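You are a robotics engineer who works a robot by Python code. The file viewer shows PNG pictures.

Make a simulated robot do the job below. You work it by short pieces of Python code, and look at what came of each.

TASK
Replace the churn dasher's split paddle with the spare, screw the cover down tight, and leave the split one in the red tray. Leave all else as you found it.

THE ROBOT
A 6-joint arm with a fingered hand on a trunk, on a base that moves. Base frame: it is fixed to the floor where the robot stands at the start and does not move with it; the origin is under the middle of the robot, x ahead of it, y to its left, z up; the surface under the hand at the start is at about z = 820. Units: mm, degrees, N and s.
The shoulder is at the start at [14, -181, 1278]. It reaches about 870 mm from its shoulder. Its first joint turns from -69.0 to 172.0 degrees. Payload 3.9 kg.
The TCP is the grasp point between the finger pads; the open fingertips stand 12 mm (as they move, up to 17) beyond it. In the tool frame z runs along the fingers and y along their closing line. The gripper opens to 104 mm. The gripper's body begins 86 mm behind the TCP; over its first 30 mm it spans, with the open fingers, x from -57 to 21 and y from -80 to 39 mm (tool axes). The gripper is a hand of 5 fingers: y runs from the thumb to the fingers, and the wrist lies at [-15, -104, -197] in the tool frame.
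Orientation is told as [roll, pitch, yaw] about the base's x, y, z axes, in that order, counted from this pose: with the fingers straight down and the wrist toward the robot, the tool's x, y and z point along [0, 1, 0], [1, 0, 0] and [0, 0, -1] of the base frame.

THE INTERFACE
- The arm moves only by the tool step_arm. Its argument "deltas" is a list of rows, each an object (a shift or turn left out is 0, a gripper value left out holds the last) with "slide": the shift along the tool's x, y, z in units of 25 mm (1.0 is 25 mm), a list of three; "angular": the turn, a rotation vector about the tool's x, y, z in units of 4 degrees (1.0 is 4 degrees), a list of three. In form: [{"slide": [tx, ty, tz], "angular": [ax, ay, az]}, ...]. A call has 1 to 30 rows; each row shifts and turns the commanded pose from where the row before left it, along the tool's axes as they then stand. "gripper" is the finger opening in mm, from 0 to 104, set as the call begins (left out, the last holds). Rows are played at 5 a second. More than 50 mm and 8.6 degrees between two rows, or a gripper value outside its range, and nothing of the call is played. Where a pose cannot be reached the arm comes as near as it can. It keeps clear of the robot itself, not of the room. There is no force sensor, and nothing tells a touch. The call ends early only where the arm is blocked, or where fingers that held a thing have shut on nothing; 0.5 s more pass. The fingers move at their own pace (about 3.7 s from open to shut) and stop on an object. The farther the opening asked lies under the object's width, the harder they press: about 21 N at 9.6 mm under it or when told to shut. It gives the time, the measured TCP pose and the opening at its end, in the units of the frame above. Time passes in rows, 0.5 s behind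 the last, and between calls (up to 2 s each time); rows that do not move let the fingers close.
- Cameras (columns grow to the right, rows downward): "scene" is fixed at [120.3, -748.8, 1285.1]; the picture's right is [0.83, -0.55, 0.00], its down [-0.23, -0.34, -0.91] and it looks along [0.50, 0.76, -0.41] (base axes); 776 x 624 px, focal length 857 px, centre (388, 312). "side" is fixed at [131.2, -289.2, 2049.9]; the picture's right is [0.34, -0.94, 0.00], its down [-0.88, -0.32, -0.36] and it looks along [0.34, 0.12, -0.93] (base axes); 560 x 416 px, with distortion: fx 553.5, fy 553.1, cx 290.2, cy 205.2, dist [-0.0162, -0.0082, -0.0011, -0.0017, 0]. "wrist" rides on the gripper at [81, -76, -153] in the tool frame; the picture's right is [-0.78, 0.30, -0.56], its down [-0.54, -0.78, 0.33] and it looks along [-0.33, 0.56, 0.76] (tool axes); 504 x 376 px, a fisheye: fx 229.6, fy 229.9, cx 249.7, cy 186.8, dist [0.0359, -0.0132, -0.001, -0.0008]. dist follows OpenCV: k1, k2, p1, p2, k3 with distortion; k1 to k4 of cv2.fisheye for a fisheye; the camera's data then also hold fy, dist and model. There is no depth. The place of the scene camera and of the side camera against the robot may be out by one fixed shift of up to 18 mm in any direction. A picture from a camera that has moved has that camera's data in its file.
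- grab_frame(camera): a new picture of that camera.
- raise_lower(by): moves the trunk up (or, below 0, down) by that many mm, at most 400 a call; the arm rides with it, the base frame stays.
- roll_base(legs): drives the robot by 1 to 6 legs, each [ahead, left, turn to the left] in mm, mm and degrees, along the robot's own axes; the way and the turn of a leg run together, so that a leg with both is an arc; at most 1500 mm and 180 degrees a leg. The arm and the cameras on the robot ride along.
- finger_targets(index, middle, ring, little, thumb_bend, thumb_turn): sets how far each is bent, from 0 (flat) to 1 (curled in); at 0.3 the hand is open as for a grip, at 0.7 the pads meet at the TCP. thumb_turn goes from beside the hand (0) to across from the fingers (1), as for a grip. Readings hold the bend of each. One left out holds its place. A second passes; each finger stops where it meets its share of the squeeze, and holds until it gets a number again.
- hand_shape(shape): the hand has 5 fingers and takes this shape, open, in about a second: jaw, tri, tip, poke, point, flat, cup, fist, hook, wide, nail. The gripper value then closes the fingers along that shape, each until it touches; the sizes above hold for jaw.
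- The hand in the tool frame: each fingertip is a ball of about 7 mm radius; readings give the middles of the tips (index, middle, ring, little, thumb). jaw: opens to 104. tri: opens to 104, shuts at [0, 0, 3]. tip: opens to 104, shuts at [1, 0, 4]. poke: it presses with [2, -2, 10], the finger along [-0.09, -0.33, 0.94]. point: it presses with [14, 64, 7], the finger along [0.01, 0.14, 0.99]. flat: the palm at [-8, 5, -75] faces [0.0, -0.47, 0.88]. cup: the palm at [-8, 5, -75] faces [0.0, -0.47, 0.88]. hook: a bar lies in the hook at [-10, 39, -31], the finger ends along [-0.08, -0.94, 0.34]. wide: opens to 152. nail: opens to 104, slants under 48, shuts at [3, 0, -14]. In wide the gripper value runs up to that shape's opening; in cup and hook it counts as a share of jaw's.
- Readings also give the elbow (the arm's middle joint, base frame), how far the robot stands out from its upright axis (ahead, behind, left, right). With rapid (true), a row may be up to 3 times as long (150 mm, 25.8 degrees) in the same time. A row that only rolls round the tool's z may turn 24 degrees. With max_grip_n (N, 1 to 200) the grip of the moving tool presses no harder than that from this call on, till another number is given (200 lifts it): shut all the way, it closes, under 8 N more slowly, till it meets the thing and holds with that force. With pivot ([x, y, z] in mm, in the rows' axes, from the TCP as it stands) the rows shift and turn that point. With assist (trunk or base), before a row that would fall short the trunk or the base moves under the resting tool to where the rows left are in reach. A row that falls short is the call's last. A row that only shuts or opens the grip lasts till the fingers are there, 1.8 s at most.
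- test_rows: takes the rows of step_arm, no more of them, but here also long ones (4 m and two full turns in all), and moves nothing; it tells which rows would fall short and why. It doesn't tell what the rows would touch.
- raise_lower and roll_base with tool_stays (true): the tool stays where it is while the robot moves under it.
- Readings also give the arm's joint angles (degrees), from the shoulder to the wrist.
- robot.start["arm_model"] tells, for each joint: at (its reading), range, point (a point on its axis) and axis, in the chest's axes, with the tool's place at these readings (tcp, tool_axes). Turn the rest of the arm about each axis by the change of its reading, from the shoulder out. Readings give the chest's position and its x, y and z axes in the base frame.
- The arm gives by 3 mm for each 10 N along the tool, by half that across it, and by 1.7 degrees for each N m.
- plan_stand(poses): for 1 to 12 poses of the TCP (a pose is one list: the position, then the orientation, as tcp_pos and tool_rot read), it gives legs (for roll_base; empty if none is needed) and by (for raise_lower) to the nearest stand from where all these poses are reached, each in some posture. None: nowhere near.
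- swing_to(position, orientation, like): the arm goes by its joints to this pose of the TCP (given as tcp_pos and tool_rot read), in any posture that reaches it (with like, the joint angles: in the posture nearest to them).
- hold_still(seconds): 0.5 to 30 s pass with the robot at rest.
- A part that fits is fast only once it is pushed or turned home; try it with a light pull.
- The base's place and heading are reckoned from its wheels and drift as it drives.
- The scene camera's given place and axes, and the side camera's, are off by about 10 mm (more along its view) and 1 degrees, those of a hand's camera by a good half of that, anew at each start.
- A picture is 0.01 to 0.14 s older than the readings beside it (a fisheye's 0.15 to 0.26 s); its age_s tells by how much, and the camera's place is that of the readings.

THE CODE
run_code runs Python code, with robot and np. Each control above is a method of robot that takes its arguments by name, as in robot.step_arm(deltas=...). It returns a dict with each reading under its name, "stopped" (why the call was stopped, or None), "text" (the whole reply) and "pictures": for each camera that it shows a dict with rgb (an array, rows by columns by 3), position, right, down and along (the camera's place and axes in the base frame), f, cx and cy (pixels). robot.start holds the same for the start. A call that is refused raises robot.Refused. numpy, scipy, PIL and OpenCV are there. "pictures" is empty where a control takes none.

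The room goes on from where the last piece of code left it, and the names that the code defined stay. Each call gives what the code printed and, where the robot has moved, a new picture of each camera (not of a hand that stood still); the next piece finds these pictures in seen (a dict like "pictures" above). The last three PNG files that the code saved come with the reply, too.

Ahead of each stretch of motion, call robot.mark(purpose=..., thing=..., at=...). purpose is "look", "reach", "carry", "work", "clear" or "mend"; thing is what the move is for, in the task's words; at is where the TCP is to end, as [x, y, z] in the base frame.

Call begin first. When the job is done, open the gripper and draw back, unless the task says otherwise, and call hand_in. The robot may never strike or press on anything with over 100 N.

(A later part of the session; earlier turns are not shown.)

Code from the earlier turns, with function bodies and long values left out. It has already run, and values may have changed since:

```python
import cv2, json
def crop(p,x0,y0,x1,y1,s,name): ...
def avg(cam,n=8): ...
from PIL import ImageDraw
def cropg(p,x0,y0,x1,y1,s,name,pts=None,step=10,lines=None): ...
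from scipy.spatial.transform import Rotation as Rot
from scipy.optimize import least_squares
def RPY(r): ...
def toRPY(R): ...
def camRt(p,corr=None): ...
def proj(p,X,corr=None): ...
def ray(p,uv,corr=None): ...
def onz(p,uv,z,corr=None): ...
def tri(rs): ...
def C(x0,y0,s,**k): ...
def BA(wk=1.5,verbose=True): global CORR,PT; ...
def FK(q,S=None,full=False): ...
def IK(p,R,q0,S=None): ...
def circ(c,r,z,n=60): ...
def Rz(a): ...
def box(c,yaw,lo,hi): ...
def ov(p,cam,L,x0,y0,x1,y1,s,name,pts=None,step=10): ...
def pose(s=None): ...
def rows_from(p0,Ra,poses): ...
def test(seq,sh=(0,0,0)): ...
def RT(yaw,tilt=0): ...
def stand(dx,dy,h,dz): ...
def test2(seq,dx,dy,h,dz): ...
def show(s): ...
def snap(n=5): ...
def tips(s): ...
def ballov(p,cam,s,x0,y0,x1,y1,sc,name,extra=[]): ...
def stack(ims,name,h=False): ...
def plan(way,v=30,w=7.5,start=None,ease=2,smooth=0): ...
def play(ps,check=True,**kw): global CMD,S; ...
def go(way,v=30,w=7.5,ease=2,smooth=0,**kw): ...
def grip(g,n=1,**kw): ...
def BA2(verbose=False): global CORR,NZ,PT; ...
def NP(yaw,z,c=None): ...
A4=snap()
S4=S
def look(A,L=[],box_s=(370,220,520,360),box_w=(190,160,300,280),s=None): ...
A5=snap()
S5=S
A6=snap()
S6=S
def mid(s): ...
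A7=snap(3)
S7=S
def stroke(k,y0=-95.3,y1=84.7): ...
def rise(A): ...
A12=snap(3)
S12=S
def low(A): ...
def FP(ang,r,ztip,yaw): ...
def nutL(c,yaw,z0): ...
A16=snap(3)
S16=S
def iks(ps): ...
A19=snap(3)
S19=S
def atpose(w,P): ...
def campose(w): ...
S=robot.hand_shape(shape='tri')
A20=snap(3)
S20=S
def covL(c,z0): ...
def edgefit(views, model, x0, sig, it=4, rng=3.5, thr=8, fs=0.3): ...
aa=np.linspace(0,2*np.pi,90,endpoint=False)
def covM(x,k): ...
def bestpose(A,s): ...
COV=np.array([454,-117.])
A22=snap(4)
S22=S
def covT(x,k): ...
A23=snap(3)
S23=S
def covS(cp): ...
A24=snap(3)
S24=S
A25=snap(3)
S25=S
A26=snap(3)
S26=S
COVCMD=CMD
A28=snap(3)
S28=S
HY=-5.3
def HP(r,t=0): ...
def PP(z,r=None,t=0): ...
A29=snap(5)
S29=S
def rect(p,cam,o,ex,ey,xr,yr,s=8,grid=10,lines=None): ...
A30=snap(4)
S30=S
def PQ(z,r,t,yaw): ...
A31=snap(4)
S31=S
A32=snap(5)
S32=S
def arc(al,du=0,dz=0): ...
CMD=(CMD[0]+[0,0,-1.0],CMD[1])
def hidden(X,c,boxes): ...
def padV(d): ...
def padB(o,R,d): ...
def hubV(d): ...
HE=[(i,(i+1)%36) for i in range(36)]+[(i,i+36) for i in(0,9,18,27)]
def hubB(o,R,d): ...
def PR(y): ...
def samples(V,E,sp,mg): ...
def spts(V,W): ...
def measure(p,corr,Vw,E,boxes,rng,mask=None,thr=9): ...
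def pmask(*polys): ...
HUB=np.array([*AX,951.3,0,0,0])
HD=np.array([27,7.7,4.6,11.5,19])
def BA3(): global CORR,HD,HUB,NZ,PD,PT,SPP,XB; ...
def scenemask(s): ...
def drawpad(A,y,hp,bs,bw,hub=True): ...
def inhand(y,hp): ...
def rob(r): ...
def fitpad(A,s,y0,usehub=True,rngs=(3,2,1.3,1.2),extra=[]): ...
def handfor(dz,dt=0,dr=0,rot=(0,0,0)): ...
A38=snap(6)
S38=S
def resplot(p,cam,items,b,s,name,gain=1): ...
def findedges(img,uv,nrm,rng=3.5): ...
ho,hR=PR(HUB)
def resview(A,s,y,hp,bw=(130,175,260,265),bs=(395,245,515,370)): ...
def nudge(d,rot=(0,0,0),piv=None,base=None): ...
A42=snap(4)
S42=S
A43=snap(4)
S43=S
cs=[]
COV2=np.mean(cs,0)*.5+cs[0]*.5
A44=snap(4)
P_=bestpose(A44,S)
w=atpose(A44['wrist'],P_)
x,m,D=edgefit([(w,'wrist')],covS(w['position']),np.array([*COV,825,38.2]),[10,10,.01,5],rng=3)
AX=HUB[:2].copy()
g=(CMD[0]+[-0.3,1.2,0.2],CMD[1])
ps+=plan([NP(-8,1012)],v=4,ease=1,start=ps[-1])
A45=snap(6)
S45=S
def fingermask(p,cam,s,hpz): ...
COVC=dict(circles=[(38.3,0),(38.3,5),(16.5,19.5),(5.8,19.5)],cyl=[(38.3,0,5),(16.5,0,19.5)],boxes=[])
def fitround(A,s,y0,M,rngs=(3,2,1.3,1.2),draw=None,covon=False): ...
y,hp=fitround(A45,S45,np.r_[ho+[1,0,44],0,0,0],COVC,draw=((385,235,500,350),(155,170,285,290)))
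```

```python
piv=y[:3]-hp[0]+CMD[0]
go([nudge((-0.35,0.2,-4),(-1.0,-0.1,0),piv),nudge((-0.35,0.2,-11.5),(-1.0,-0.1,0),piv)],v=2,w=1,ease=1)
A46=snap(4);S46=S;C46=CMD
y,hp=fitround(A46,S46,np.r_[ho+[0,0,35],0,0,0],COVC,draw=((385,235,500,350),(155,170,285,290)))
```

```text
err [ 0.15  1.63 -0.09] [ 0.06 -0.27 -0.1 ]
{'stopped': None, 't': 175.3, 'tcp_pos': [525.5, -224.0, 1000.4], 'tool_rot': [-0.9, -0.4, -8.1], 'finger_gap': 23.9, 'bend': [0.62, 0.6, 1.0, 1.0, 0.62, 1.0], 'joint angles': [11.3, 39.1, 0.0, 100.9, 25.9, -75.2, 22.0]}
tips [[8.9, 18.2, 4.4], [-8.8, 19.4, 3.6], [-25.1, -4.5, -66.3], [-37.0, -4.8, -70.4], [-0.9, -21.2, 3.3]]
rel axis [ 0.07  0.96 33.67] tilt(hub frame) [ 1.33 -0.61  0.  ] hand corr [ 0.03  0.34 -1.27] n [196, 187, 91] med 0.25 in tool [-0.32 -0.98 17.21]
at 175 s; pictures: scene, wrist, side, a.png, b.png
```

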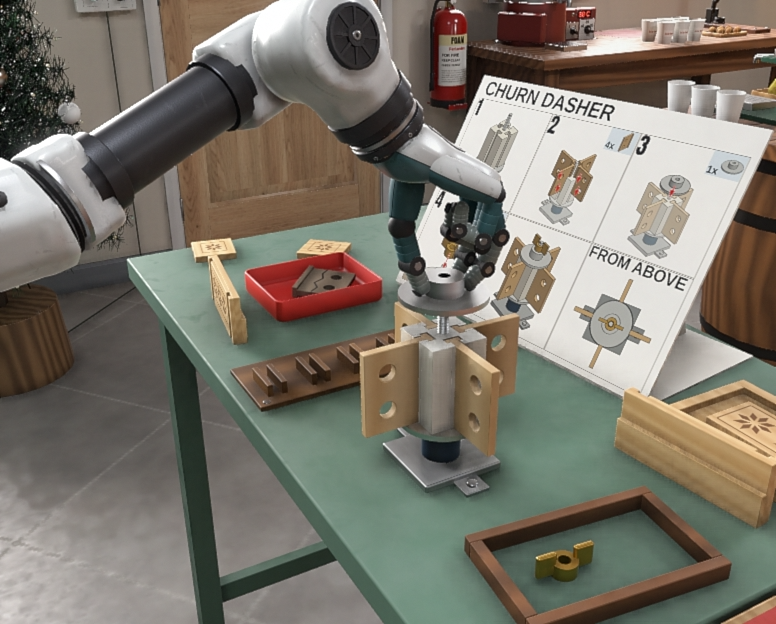

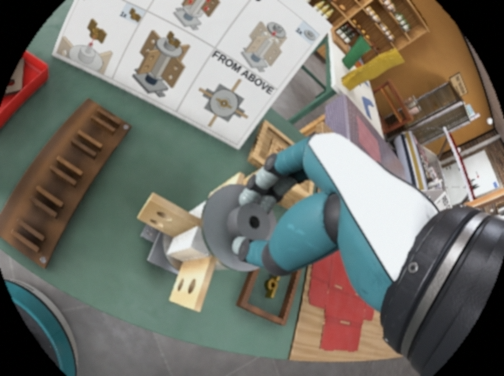

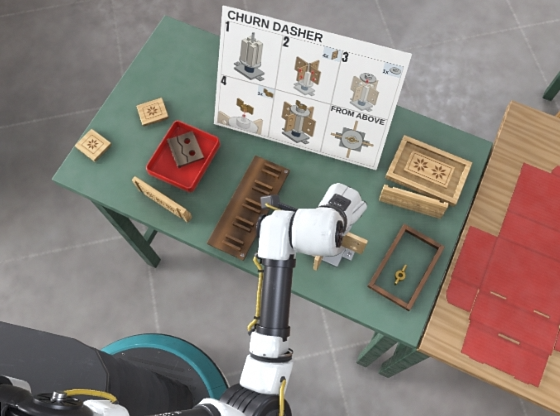

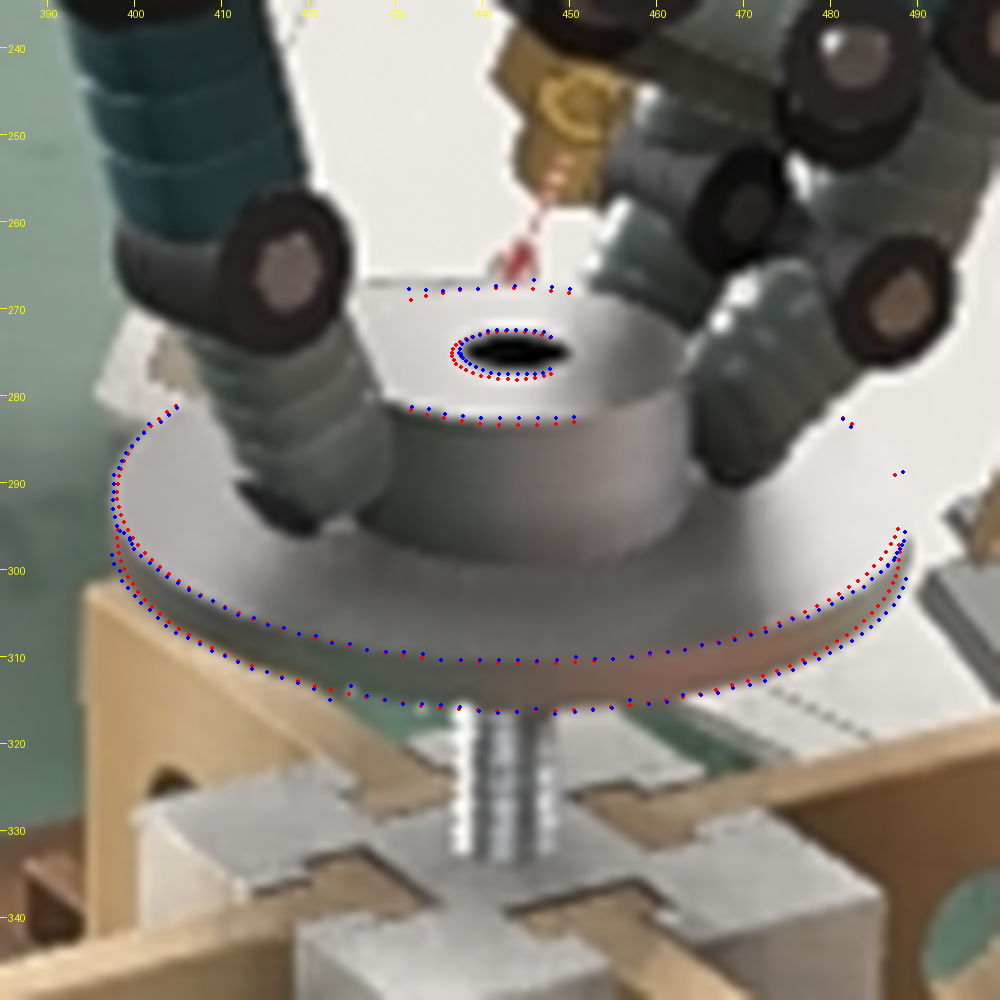

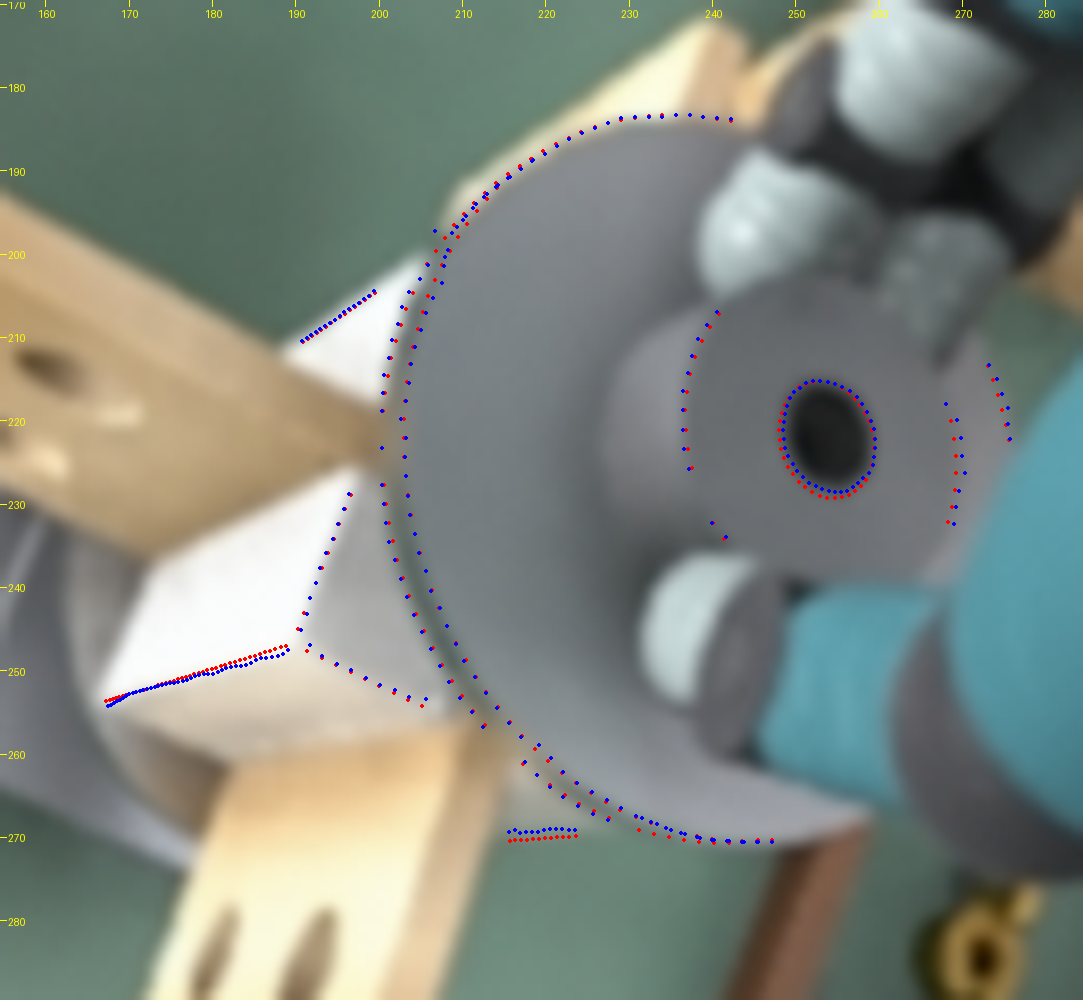

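```python
go([nudge((0.2,-0.3,-34))],v=4,ease=2)
A47=snap(4);S47=S;C47=CMD
y,hp=fitround(A47,S47,np.r_[ho+[0,0,0.5],0,0,0],COVC)
stack([cropg(A['scene'],385,280,505,365,5.5,None) for A in(A20,A47)],'a.png',h=True)
```

```text
err [-0.12 -0.25  1.91] [ 0.04 -0.37 -0.1 ]
{'stopped': None, 't': 177.7, 'tcp_pos': [525.4, -226.2, 968.4], 'tool_rot': [-0.9, -0.5, -8.1], 'finger_gap': 23.9, 'bend': [0.62, 0.6, 1.0, 1.0, 0.61, 1.0], 'joint angles': [10.0, 36.5, 0.0, 97.0, 23.8, -70.5, 20.2]}
tips [[8.9, 18.2, 4.4], [-8.8, 19.4, 3.6], [-25.1, -4.5, -66.3], [-37.0, -4.8, -70.4], [-0.9, -21.2, 3.3]]
rel axis [ 1.05 -0.47  0.18] tilt(hub frame) [ 1.   -1.06 -0.  ] hand corr [ 0.52  0.56 -1.44] n [194, 167, 47] med 0.22 in tool [-0.39 -0.68 17.92]
at 178 s; pictures: scene, wrist, side, a.png
```

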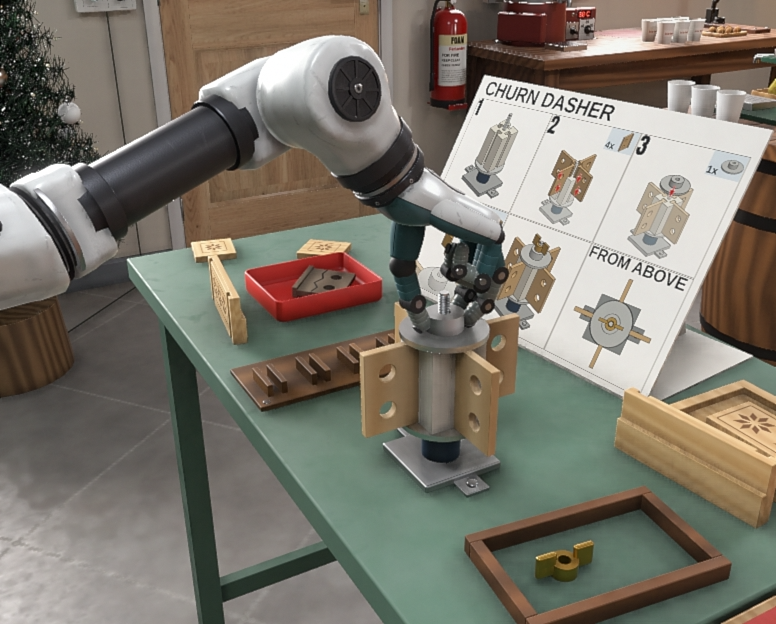

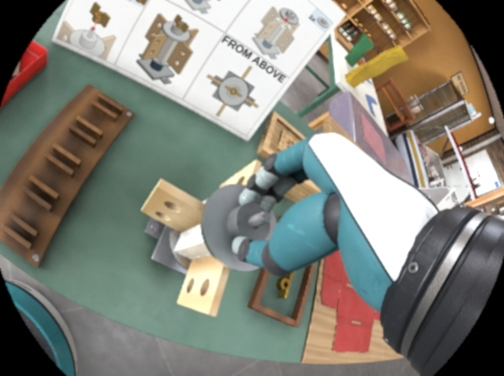

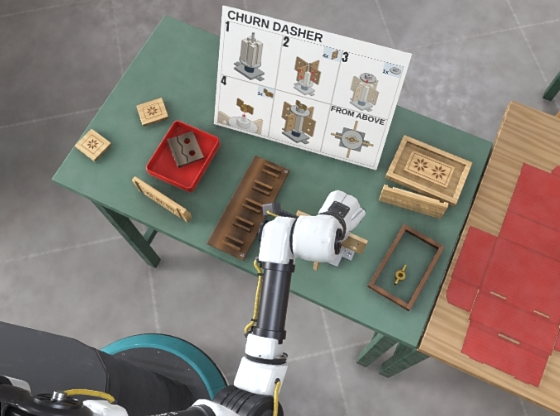

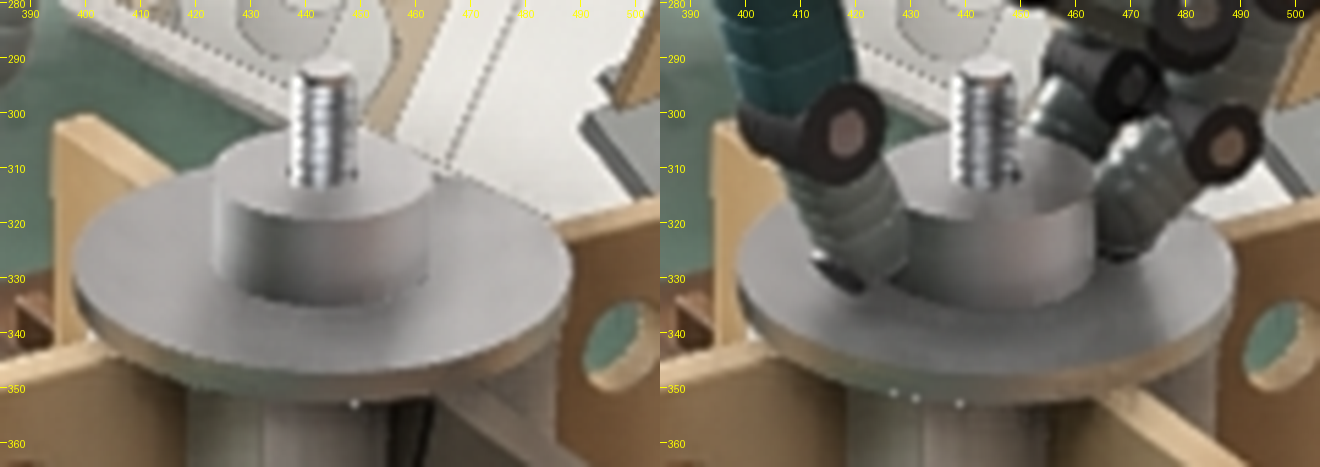

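```python
NUTM=dict(circles=[(10,0),(10,12.5),(5.3,12.5)],cyl=[(10,0,12.5)],boxes=[((8.7,-2.2,3.3),(23.3,2.2,22.3)),((-23.3,-2.2,3.3),(-8.7,2.2,22.3))])
yn,hp=fitround(dict(A19,scene=A47['scene']),S19,np.r_[508.5,-401.5,820,0,0,-6.7],NUTM);print(yn)
NUT=yn[:2].copy();NY=HY+yn[5];OFF=np.array([0.2,-0.6,0])
robot.mark(purpose='clear',thing='cover',at=[*AX,1012])
grip(50)
robot.mark(purpose='reach',thing='wing nut',at=[*NUT,839])
go([NP(-8,1015),NP(-14,1013,(522,-280)),NP(-22,990,(516,-345)),NP(NY-1,905,NUT),NP(NY,868,NUT)],v=30,smooth=1.0)
S=robot.hand_shape(shape='tip');show(S)
A48=snap(4);S48=S;C48=CMD
yn,hp=fitround(dict(A48,scene=A47['scene']),S48,yn,NUTM,draw=((520,525,610,595),(195,190,275,270)));print(yn,hp[0]-CMD[0])
```

```text
rel axis [ -14.45 -175.43 -132.2 ] tilt(hub frame) [-0.55  0.07 -6.57] hand corr [-0.96 -0.13 -0.44] n [165, 157, 2] med 0.25 in tool [ 1.52  0.49 21.85]
[ 510.44 -401.5   816.81   -0.55    0.07   -6.57]
err [0.08 0.25 0.71] [ 0.02 -0.56 -0.1 ]
{'stopped': None, 't': 179.2, 'tcp_pos': [525.6, -225.7, 967.2], 'tool_rot': [-0.9, -0.7, -8.1], 'finger_gap': 50.8, 'bend': [0.51, 0.51, 0.96, 0.97, 0.5, 1.0], 'joint angles': [9.8, 36.6, 0.0, 97.0, 23.7, -70.3, 20.3]}
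tips [[8.9, 31.5, 3.6], [-8.2, 32.5, 3.3], [-24.7, -7.1, -56.8], [-36.4, -7.1, -63.3], [-0.1, -32.8, 2.9]]
err [ 0.52 -0.88  1.8 ] [-0.47 -0.31  0.17]
{'stopped': None, 't': 182.9, 'tcp_pos': [511.5, -402.7, 869.8], 'tool_rot': [-0.4, -0.4, -11.7], 'finger_gap': 50.1, 'bend': [0.51, 0.51, 0.95, 0.96, 0.5, 1.0], 'joint angles': [16.6, 44.5, 0.0, 57.4, 44.5, -45.3, -4.1]}
tips [[8.9, 31.5, 3.6], [-8.2, 32.5, 3.3], [-25.0, -6.6, -54.8], [-37.5, -7.7, -62.4], [-0.1, -32.8, 2.9]]
{'stopped': None, 't': 183.8, 'tcp_pos': [511.0, -402.9, 869.6], 'tool_rot': [-0.4, -0.4, -11.7], 'finger_gap': 101.3, 'bend': [0.31, 0.9, 0.95, 0.96, 0.31, 0.97], 'joint angles': [16.5, 44.6, 0.0, 57.5, 44.6, -45.3, -4.1]}
tips [[0.3, 56.8, 2.9], [-8.7, -4.8, -43.1], [-25.0, -6.6, -54.8], [-37.5, -7.7, -62.4], [-0.4, -57.6, 1.5]]
rel axis [ -14.61 -175.47 -132.04] tilt(hub frame) [-0.23  0.39 -6.28] hand corr [ 0.01 -0.14  0.46] n [166, 171, 40] med 0.26 in tool [ 1.83 -2.35 53.78]
[ 510.27 -401.54  816.98   -0.23    0.39   -6.28] [ 0.99 -1.55  2.78]
at 184 s; pictures: scene, wrist, side, a.png, b.png
```

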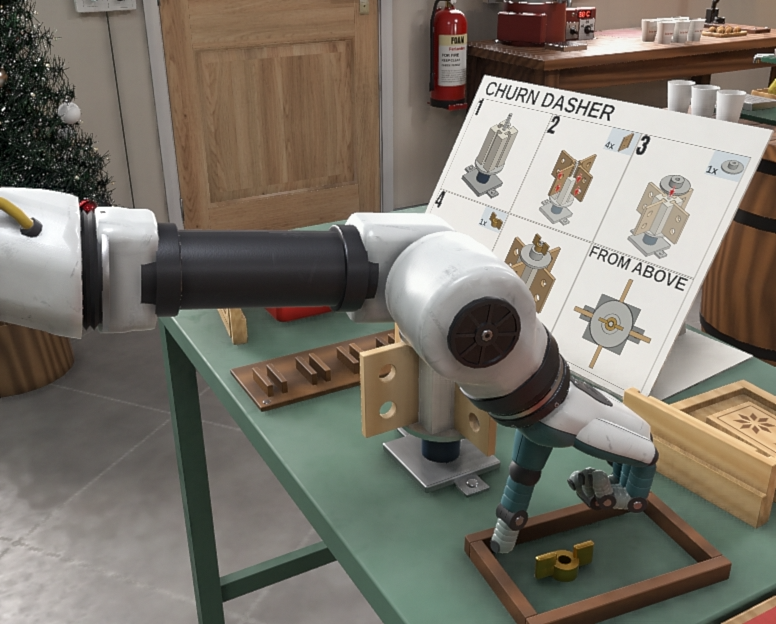

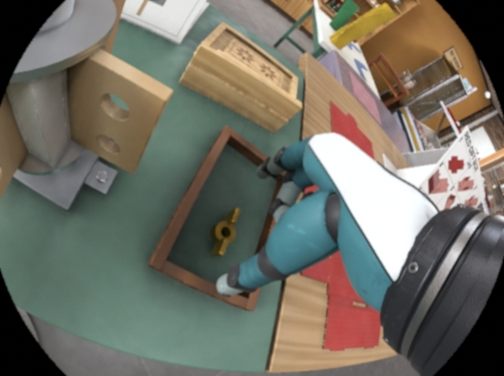

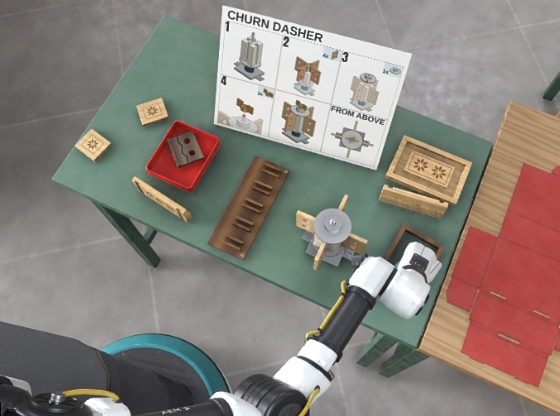

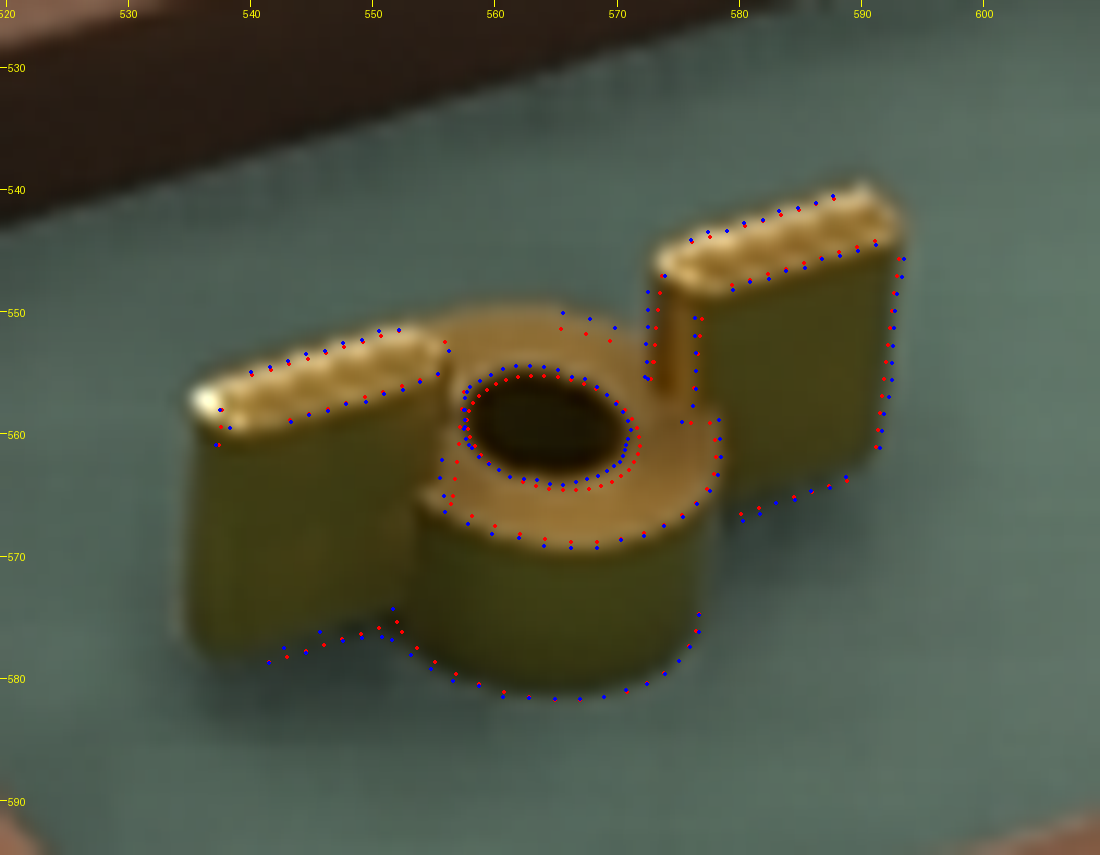

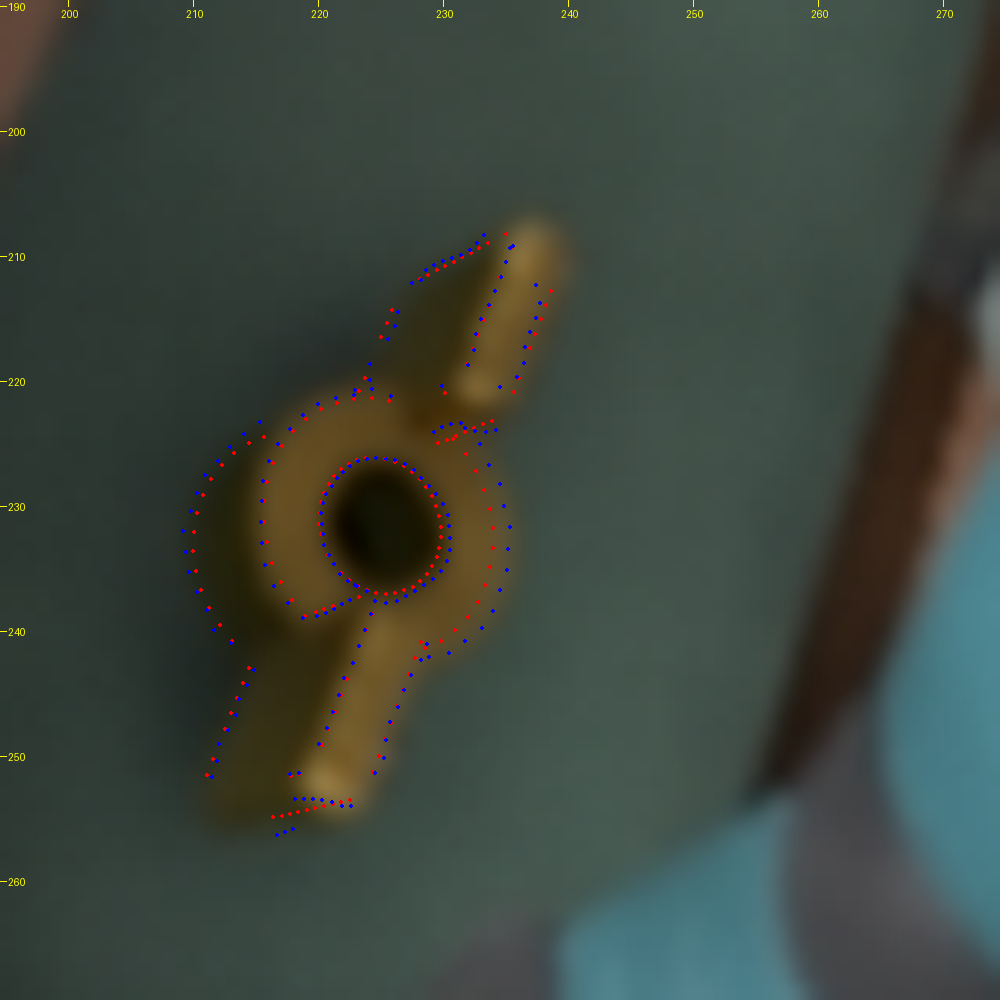

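```python
NUTM=dict(circles=[(10.5,0),(10.5,13.2),(5.4,13.2)],cyl=[(10.5,0,13.2)],boxes=[((8.4,-2.3,3.3),(23.7,2.3,22.5)),((-23.7,-2.3,3.3),(-8.4,2.3,22.5))])
for A,s,dz,yw_ in[(A4,S4,20,90),(A7,S7,20.8,90),(A5,S5,20.4,0),(A6,S6,20.8,90),(A12,S12,24.8,94),(A16,S16,26,95)]: fitround(A,s,np.r_[ho+[0,0,dz],0,0,yw_],NUTM,covon=ho+[0,0,.3])
R1=RT(NY+0.2)
tgt=(CMD[0]+CMD[1]@np.array([1.83-0.7,-2.35+0.6,53.8-21.6]),R1)
ps=plan([tgt],v=4,ease=3)
play(ps,gripper=58)
A49=snap(4);S49=S;C49=CMD
yn,hp=fitround(A49,S49,yn,NUTM,draw=((500,505,630,600),(205,170,295,280)));print(yn,hp[0]-CMD[0])
```

```text
rel axis [ 0.3   0.15 19.61] tilt(hub frame) [ 0.11 -2.4  90.18] hand corr [-0.46  0.62 -0.95] n [125, 132, 41, 64] med 0.25 in tool [ 2.2   0.08 18.9 ]
rel axis [ 0.5   0.64 20.59] tilt(hub frame) [-0.3  -1.47 89.94] hand corr [-0.64  0.83 -0.77] n [140, 175, 41, 63] med 0.24 in tool [ 1.2  -0.74 17.84]
rel axis [-0.3  -1.19 20.36] tilt(hub frame) [-4.31  0.68 -0.4 ] hand corr [ 0.24 -0.4  -0.58] n [156, 134, 8, 62] med 0.28 in tool [-0.23 -0.48 18.19]
rel axis [-0.5  -1.13 21.38] tilt(hub frame) [-1.29 -1.48 89.78] hand corr [-0.56 -0.58  0.07] n [119, 134, 0, 65] med 0.25 in tool [ 0.88 -0.86 18.06]
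rel axis [-0.67 -1.5  25.01] tilt(hub frame) [-1.05 -3.68 94.46] hand corr [-1.18 -0.3  -0.74] n [130, 141, 3, 60] med 0.27 in tool [ 1.11 -1.27 19.39]
rel axis [-0.21  0.54 25.53] tilt(hub frame) [ 0.42  0.96 94.96] hand corr [-1.14  0.68 -0.82] n [138, 140, 42, 61] med 0.23 in tool [-0.05 -0.05 18.8 ]
err [ 1.3  -1.45  0.3 ] [-0.47 -0.31 -0.03]
{'stopped': None, 't': 187.5, 'tcp_pos': [510.8, -401.8, 836.1], 'tool_rot': [-0.4, -0.4, -11.7], 'finger_gap': 57.3, 'bend': [0.48, 0.93, 0.95, 0.96, 0.48, 1.0], 'joint angles': [20.5, 41.2, 0.0, 48.4, 45.1, -40.9, -10.6]}
tips [[-0.8, 36.1, 3.8], [-9.2, -3.0, -47.1], [-25.0, -6.6, -54.8], [-37.5, -7.7, -62.4], [0.2, -36.7, 3.1]]
rel axis [ -14.31 -174.35 -132.71] tilt(hub frame) [ 1.67 -0.47 -7.46] hand corr [0.17 0.08 0.23] n [176, 158, 11] med 0.23 in tool [ 1.34 -0.9  20.13]
[ 510.58 -400.42  816.31    1.67   -0.47   -7.46] [ 1.59 -1.39  0.65]
at 188 s; pictures: scene, wrist, side, a.png, b.png
```

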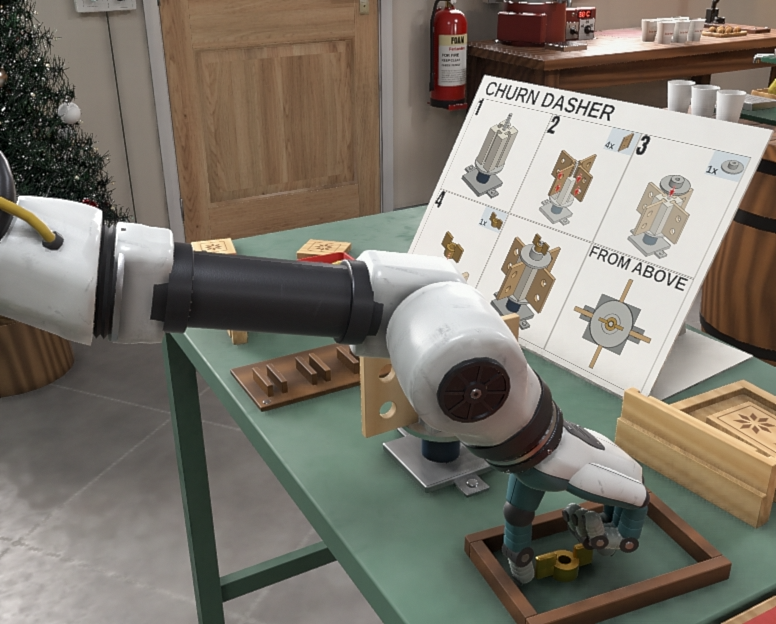

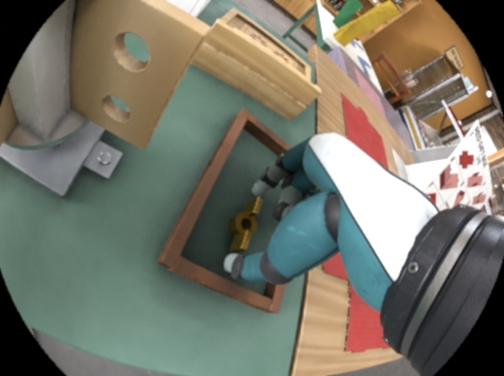

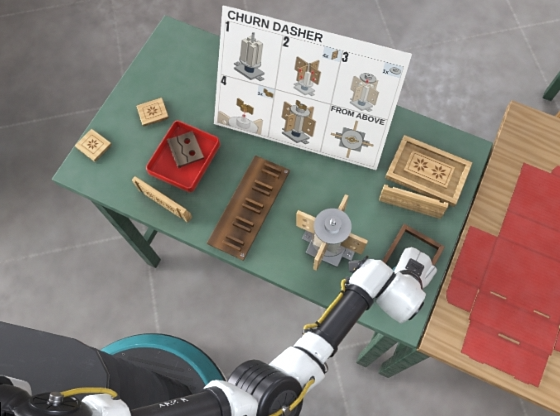

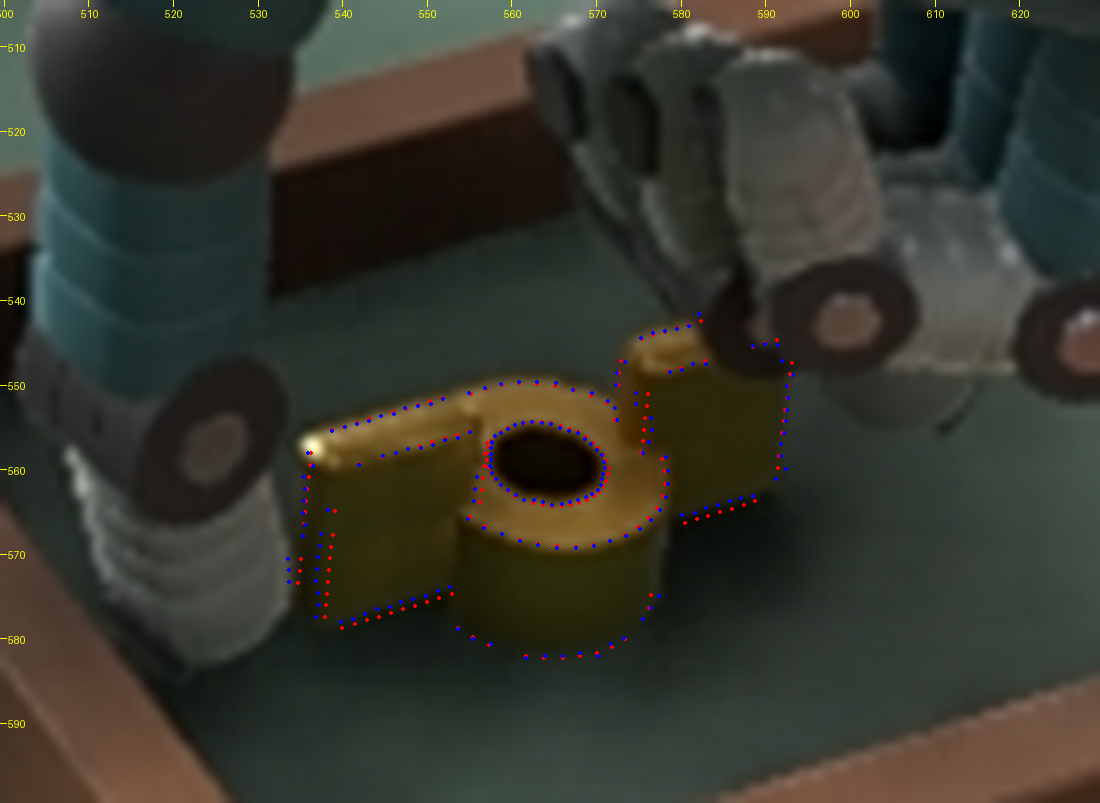

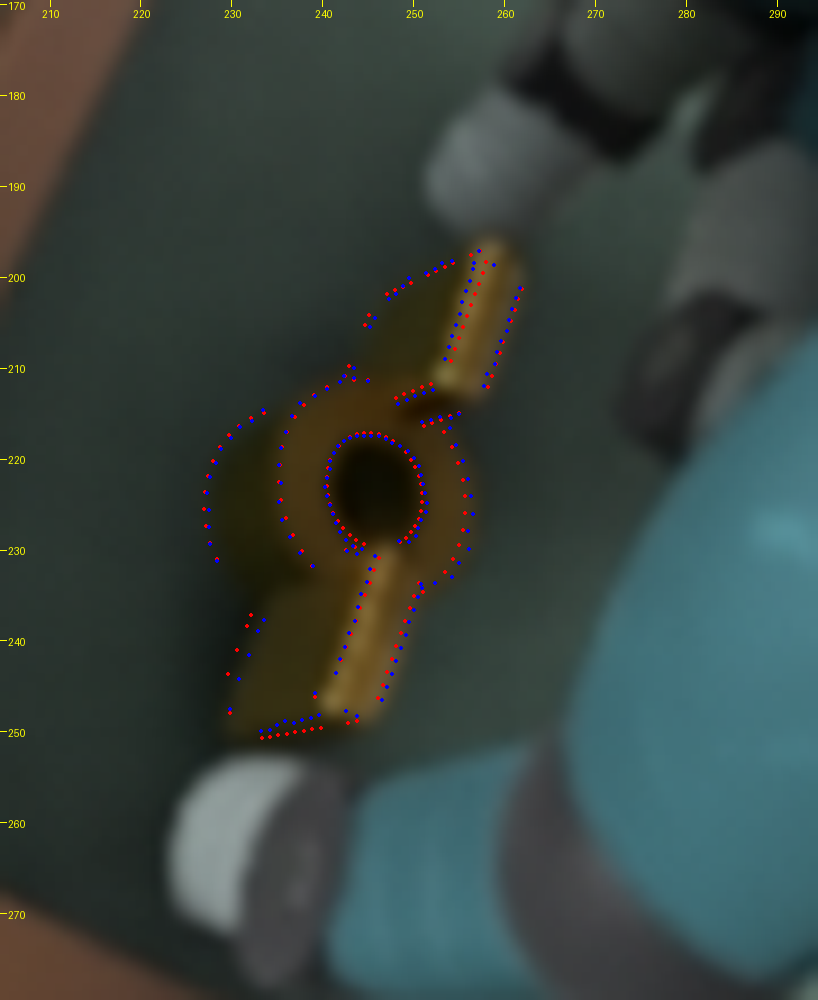

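```python
g=(CMD[0]+CMD[1]@np.array([0.3,-0.2,0.3]),CMD[1])
play([g]*8,gripper=30)
robot.mark(purpose='carry',thing='wing nut',at=[*AX,995])
OFF=np.array([0.9,-0.5,0])
ps=plan([(g[0]+[0,0,22],g[1])],v=11,ease=1)
ps+=plan([NP(-13,905,NUT),NP(-18,990,(516,-345)),NP(-2,1022,(522,-275)),NP(15,1021)],v=30,smooth=1.2,start=ps[-1])
ps+=plan([NP(15,1011)],v=5,ease=1,start=ps[-1])
print(iks(ps)[:,1]);play(ps)
A50=snap(6);S50=S;C50=CMD
COVP=ho+[0.7,-0.7,.3]
y,hp=fitround(A50,S50,np.r_[ho+[0,0,42.5],0,0,20],NUTM,covon=COVP,draw=((400,235,490,325),(180,175,280,280)));print(hp[0]-CMD[0])
```

```text
err [ 1.93 -3.18  1.5 ] [-0.47 -0.31 -0.03]
{'stopped': None, 't': 189.7, 'tcp_pos': [511.3, -403.2, 837.0], 'tool_rot': [-0.4, -0.4, -11.7], 'finger_gap': 39.3, 'bend': [0.53, 1.0, 1.0, 1.0, 0.55, 1.0], 'joint angles': [20.3, 41.3, 0.0, 48.6, 45.1, -41.0, -10.5]}
tips [[0.0, 28.2, 4.4], [-9.3, -1.9, -58.8], [-25.0, -5.3, -64.4], [-38.1, -5.0, -71.4], [-0.7, -29.9, 2.5]]
[41.74 42.82 43.37 44.31 46.17 48.51 50.38 51.79 52.16 53.27 53.13 52.24 50.91 49.72 49.06 48.82 48.35 48.11]
err [-0.  -0.9 -0.3] [-0.19 -0.05 -0.  ]
{'stopped': None, 't': 193.7, 'tcp_pos': [525.6, -227.7, 1010.7], 'tool_rot': [-0.2, 0.0, 15.0], 'finger_gap': 39.5, 'bend': [0.53, 1.0, 1.0, 1.0, 0.57, 1.0], 'joint angles': [12.1, 48.1, 0.0, 97.8, 50.2, -70.2, -1.5]}
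tips [[0.0, 28.2, 4.4], [-9.3, -1.9, -58.8], [-24.8, -4.3, -64.6], [-38.1, -5.0, -71.4], [-1.6, -30.4, 2.7]]
rel axis [ 0.22 -1.95 43.84] tilt(hub frame) [-3.3   0.82 20.68] hand corr [ 0.41  0.98 -0.51] n [120, 123, 64, 61] med 0.27 in tool [-0.13 -1.07 17.93]
[ 0.48 -0.74 -0.22]
at 194 s; pictures: scene, wrist, side, a.png, b.png
```

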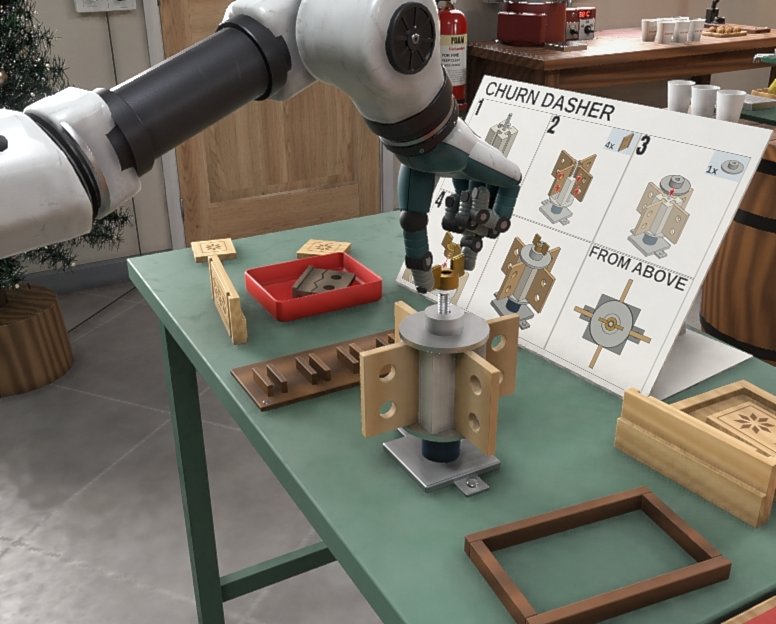

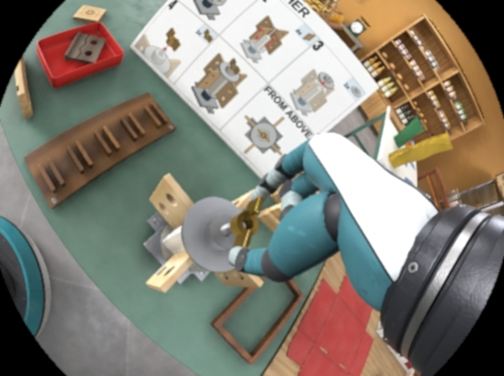

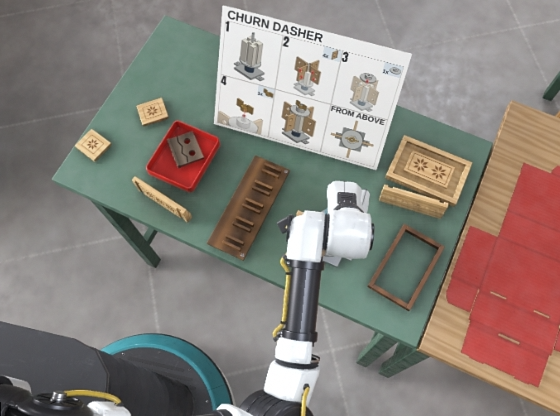

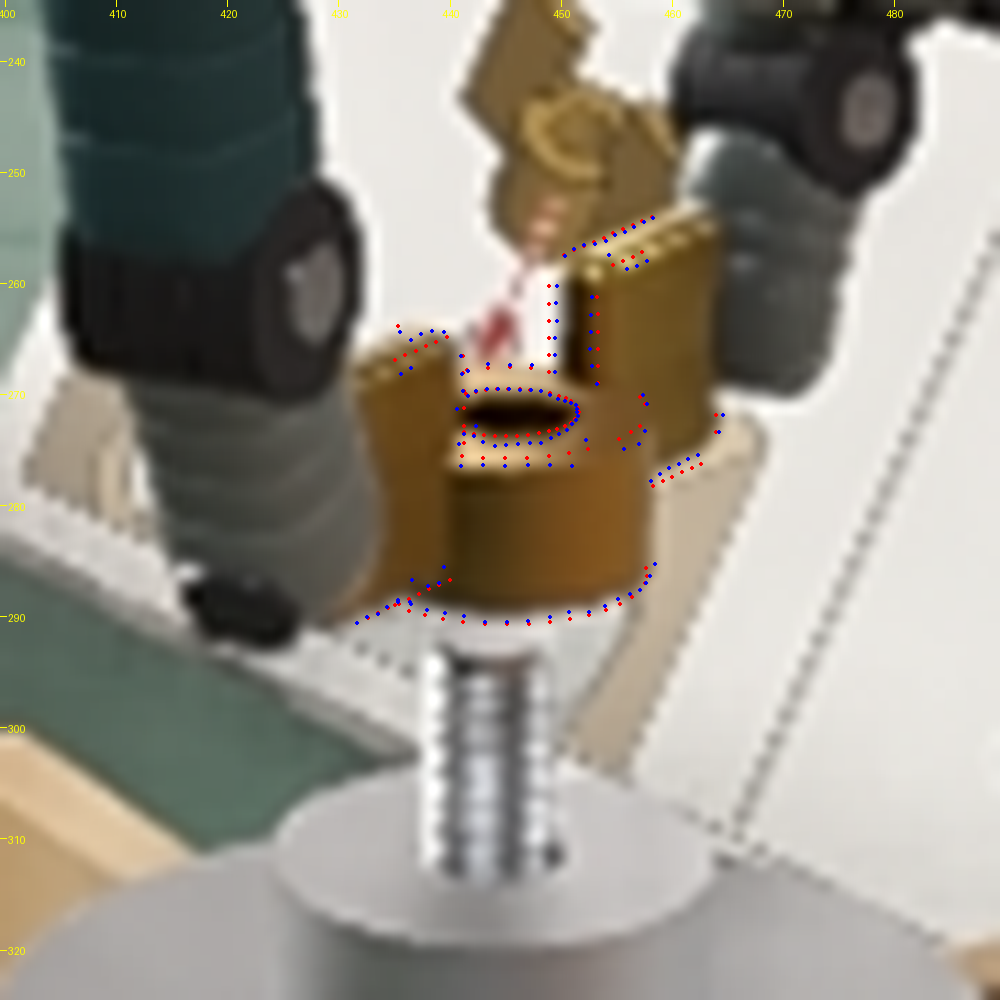

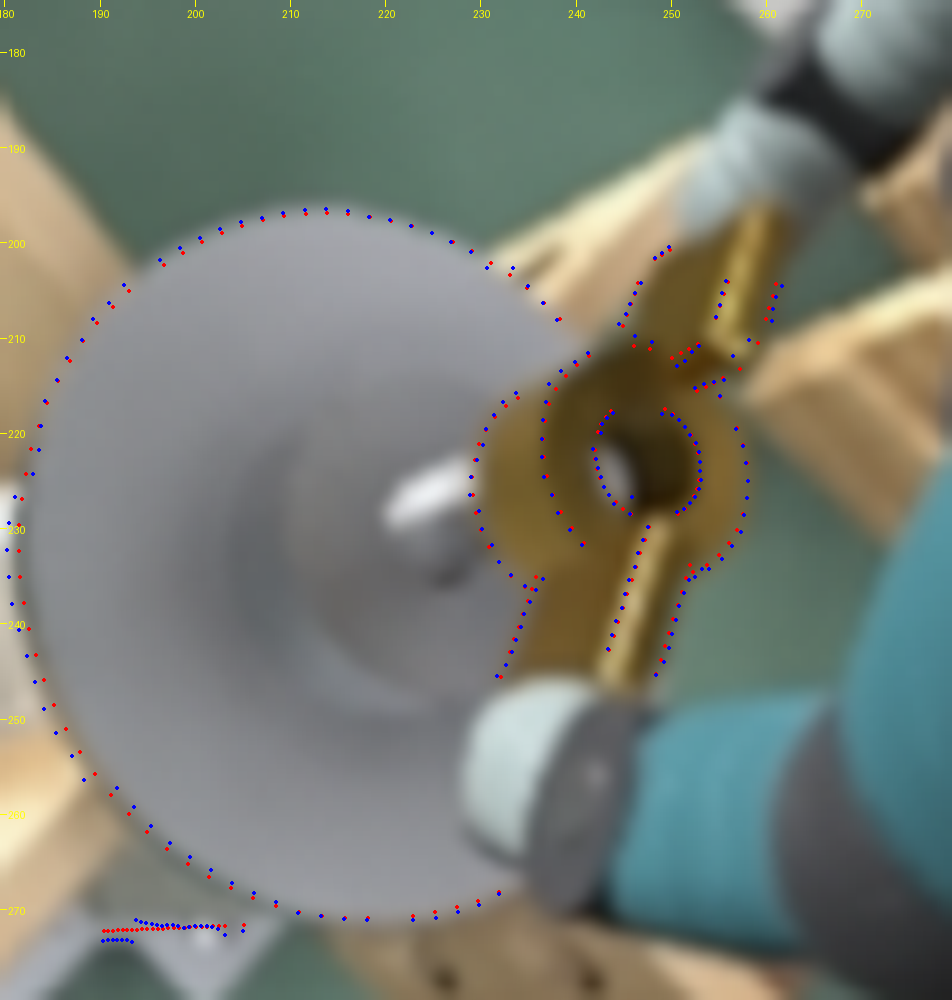

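```python
robot.mark(purpose='carry',thing='wing nut',at=[525.1,-225.0,994])
go([(CMD[0]+np.array([-0.5,1.7,-3.8]),CMD[1])],v=3,ease=1)
A51=snap(5);S51=S
y,hp=fitround(A51,S51,np.r_[ho+[0,0,40],0,0,y[5]],NUTM,covon=COVP,draw=((400,235,490,325),(180,175,280,280)))
cropg(A51['scene'],410,255,480,325,14,'c.png')
```

```text
err [-1.3 -0.6  0.3] [-0.19 -0.05 -0.  ]
{'stopped': None, 't': 194.5, 'tcp_pos': [523.8, -225.7, 1007.5], 'tool_rot': [-0.2, 0.0, 15.0], 'finger_gap': 39.5, 'bend': [0.53, 1.0, 1.0, 1.0, 0.57, 1.0], 'joint angles': [11.8, 47.7, 0.0, 97.9, 49.7, -70.0, -1.5]}
tips [[0.0, 28.2, 4.4], [-9.3, -1.9, -58.8], [-24.8, -4.3, -64.6], [-38.1, -5.0, -71.4], [-1.6, -30.4, 2.7]]
rel axis [-0.2   0.18 40.24] tilt(hub frame) [-1.76 -0.36 20.7 ] hand corr [ 0.13  0.82 -0.08] n [119, 134, 68, 59] med 0.28 in tool [-0.3  -0.27 18.72]
at 195 s; pictures: scene, wrist, side, a.png, b.png, c.png
```

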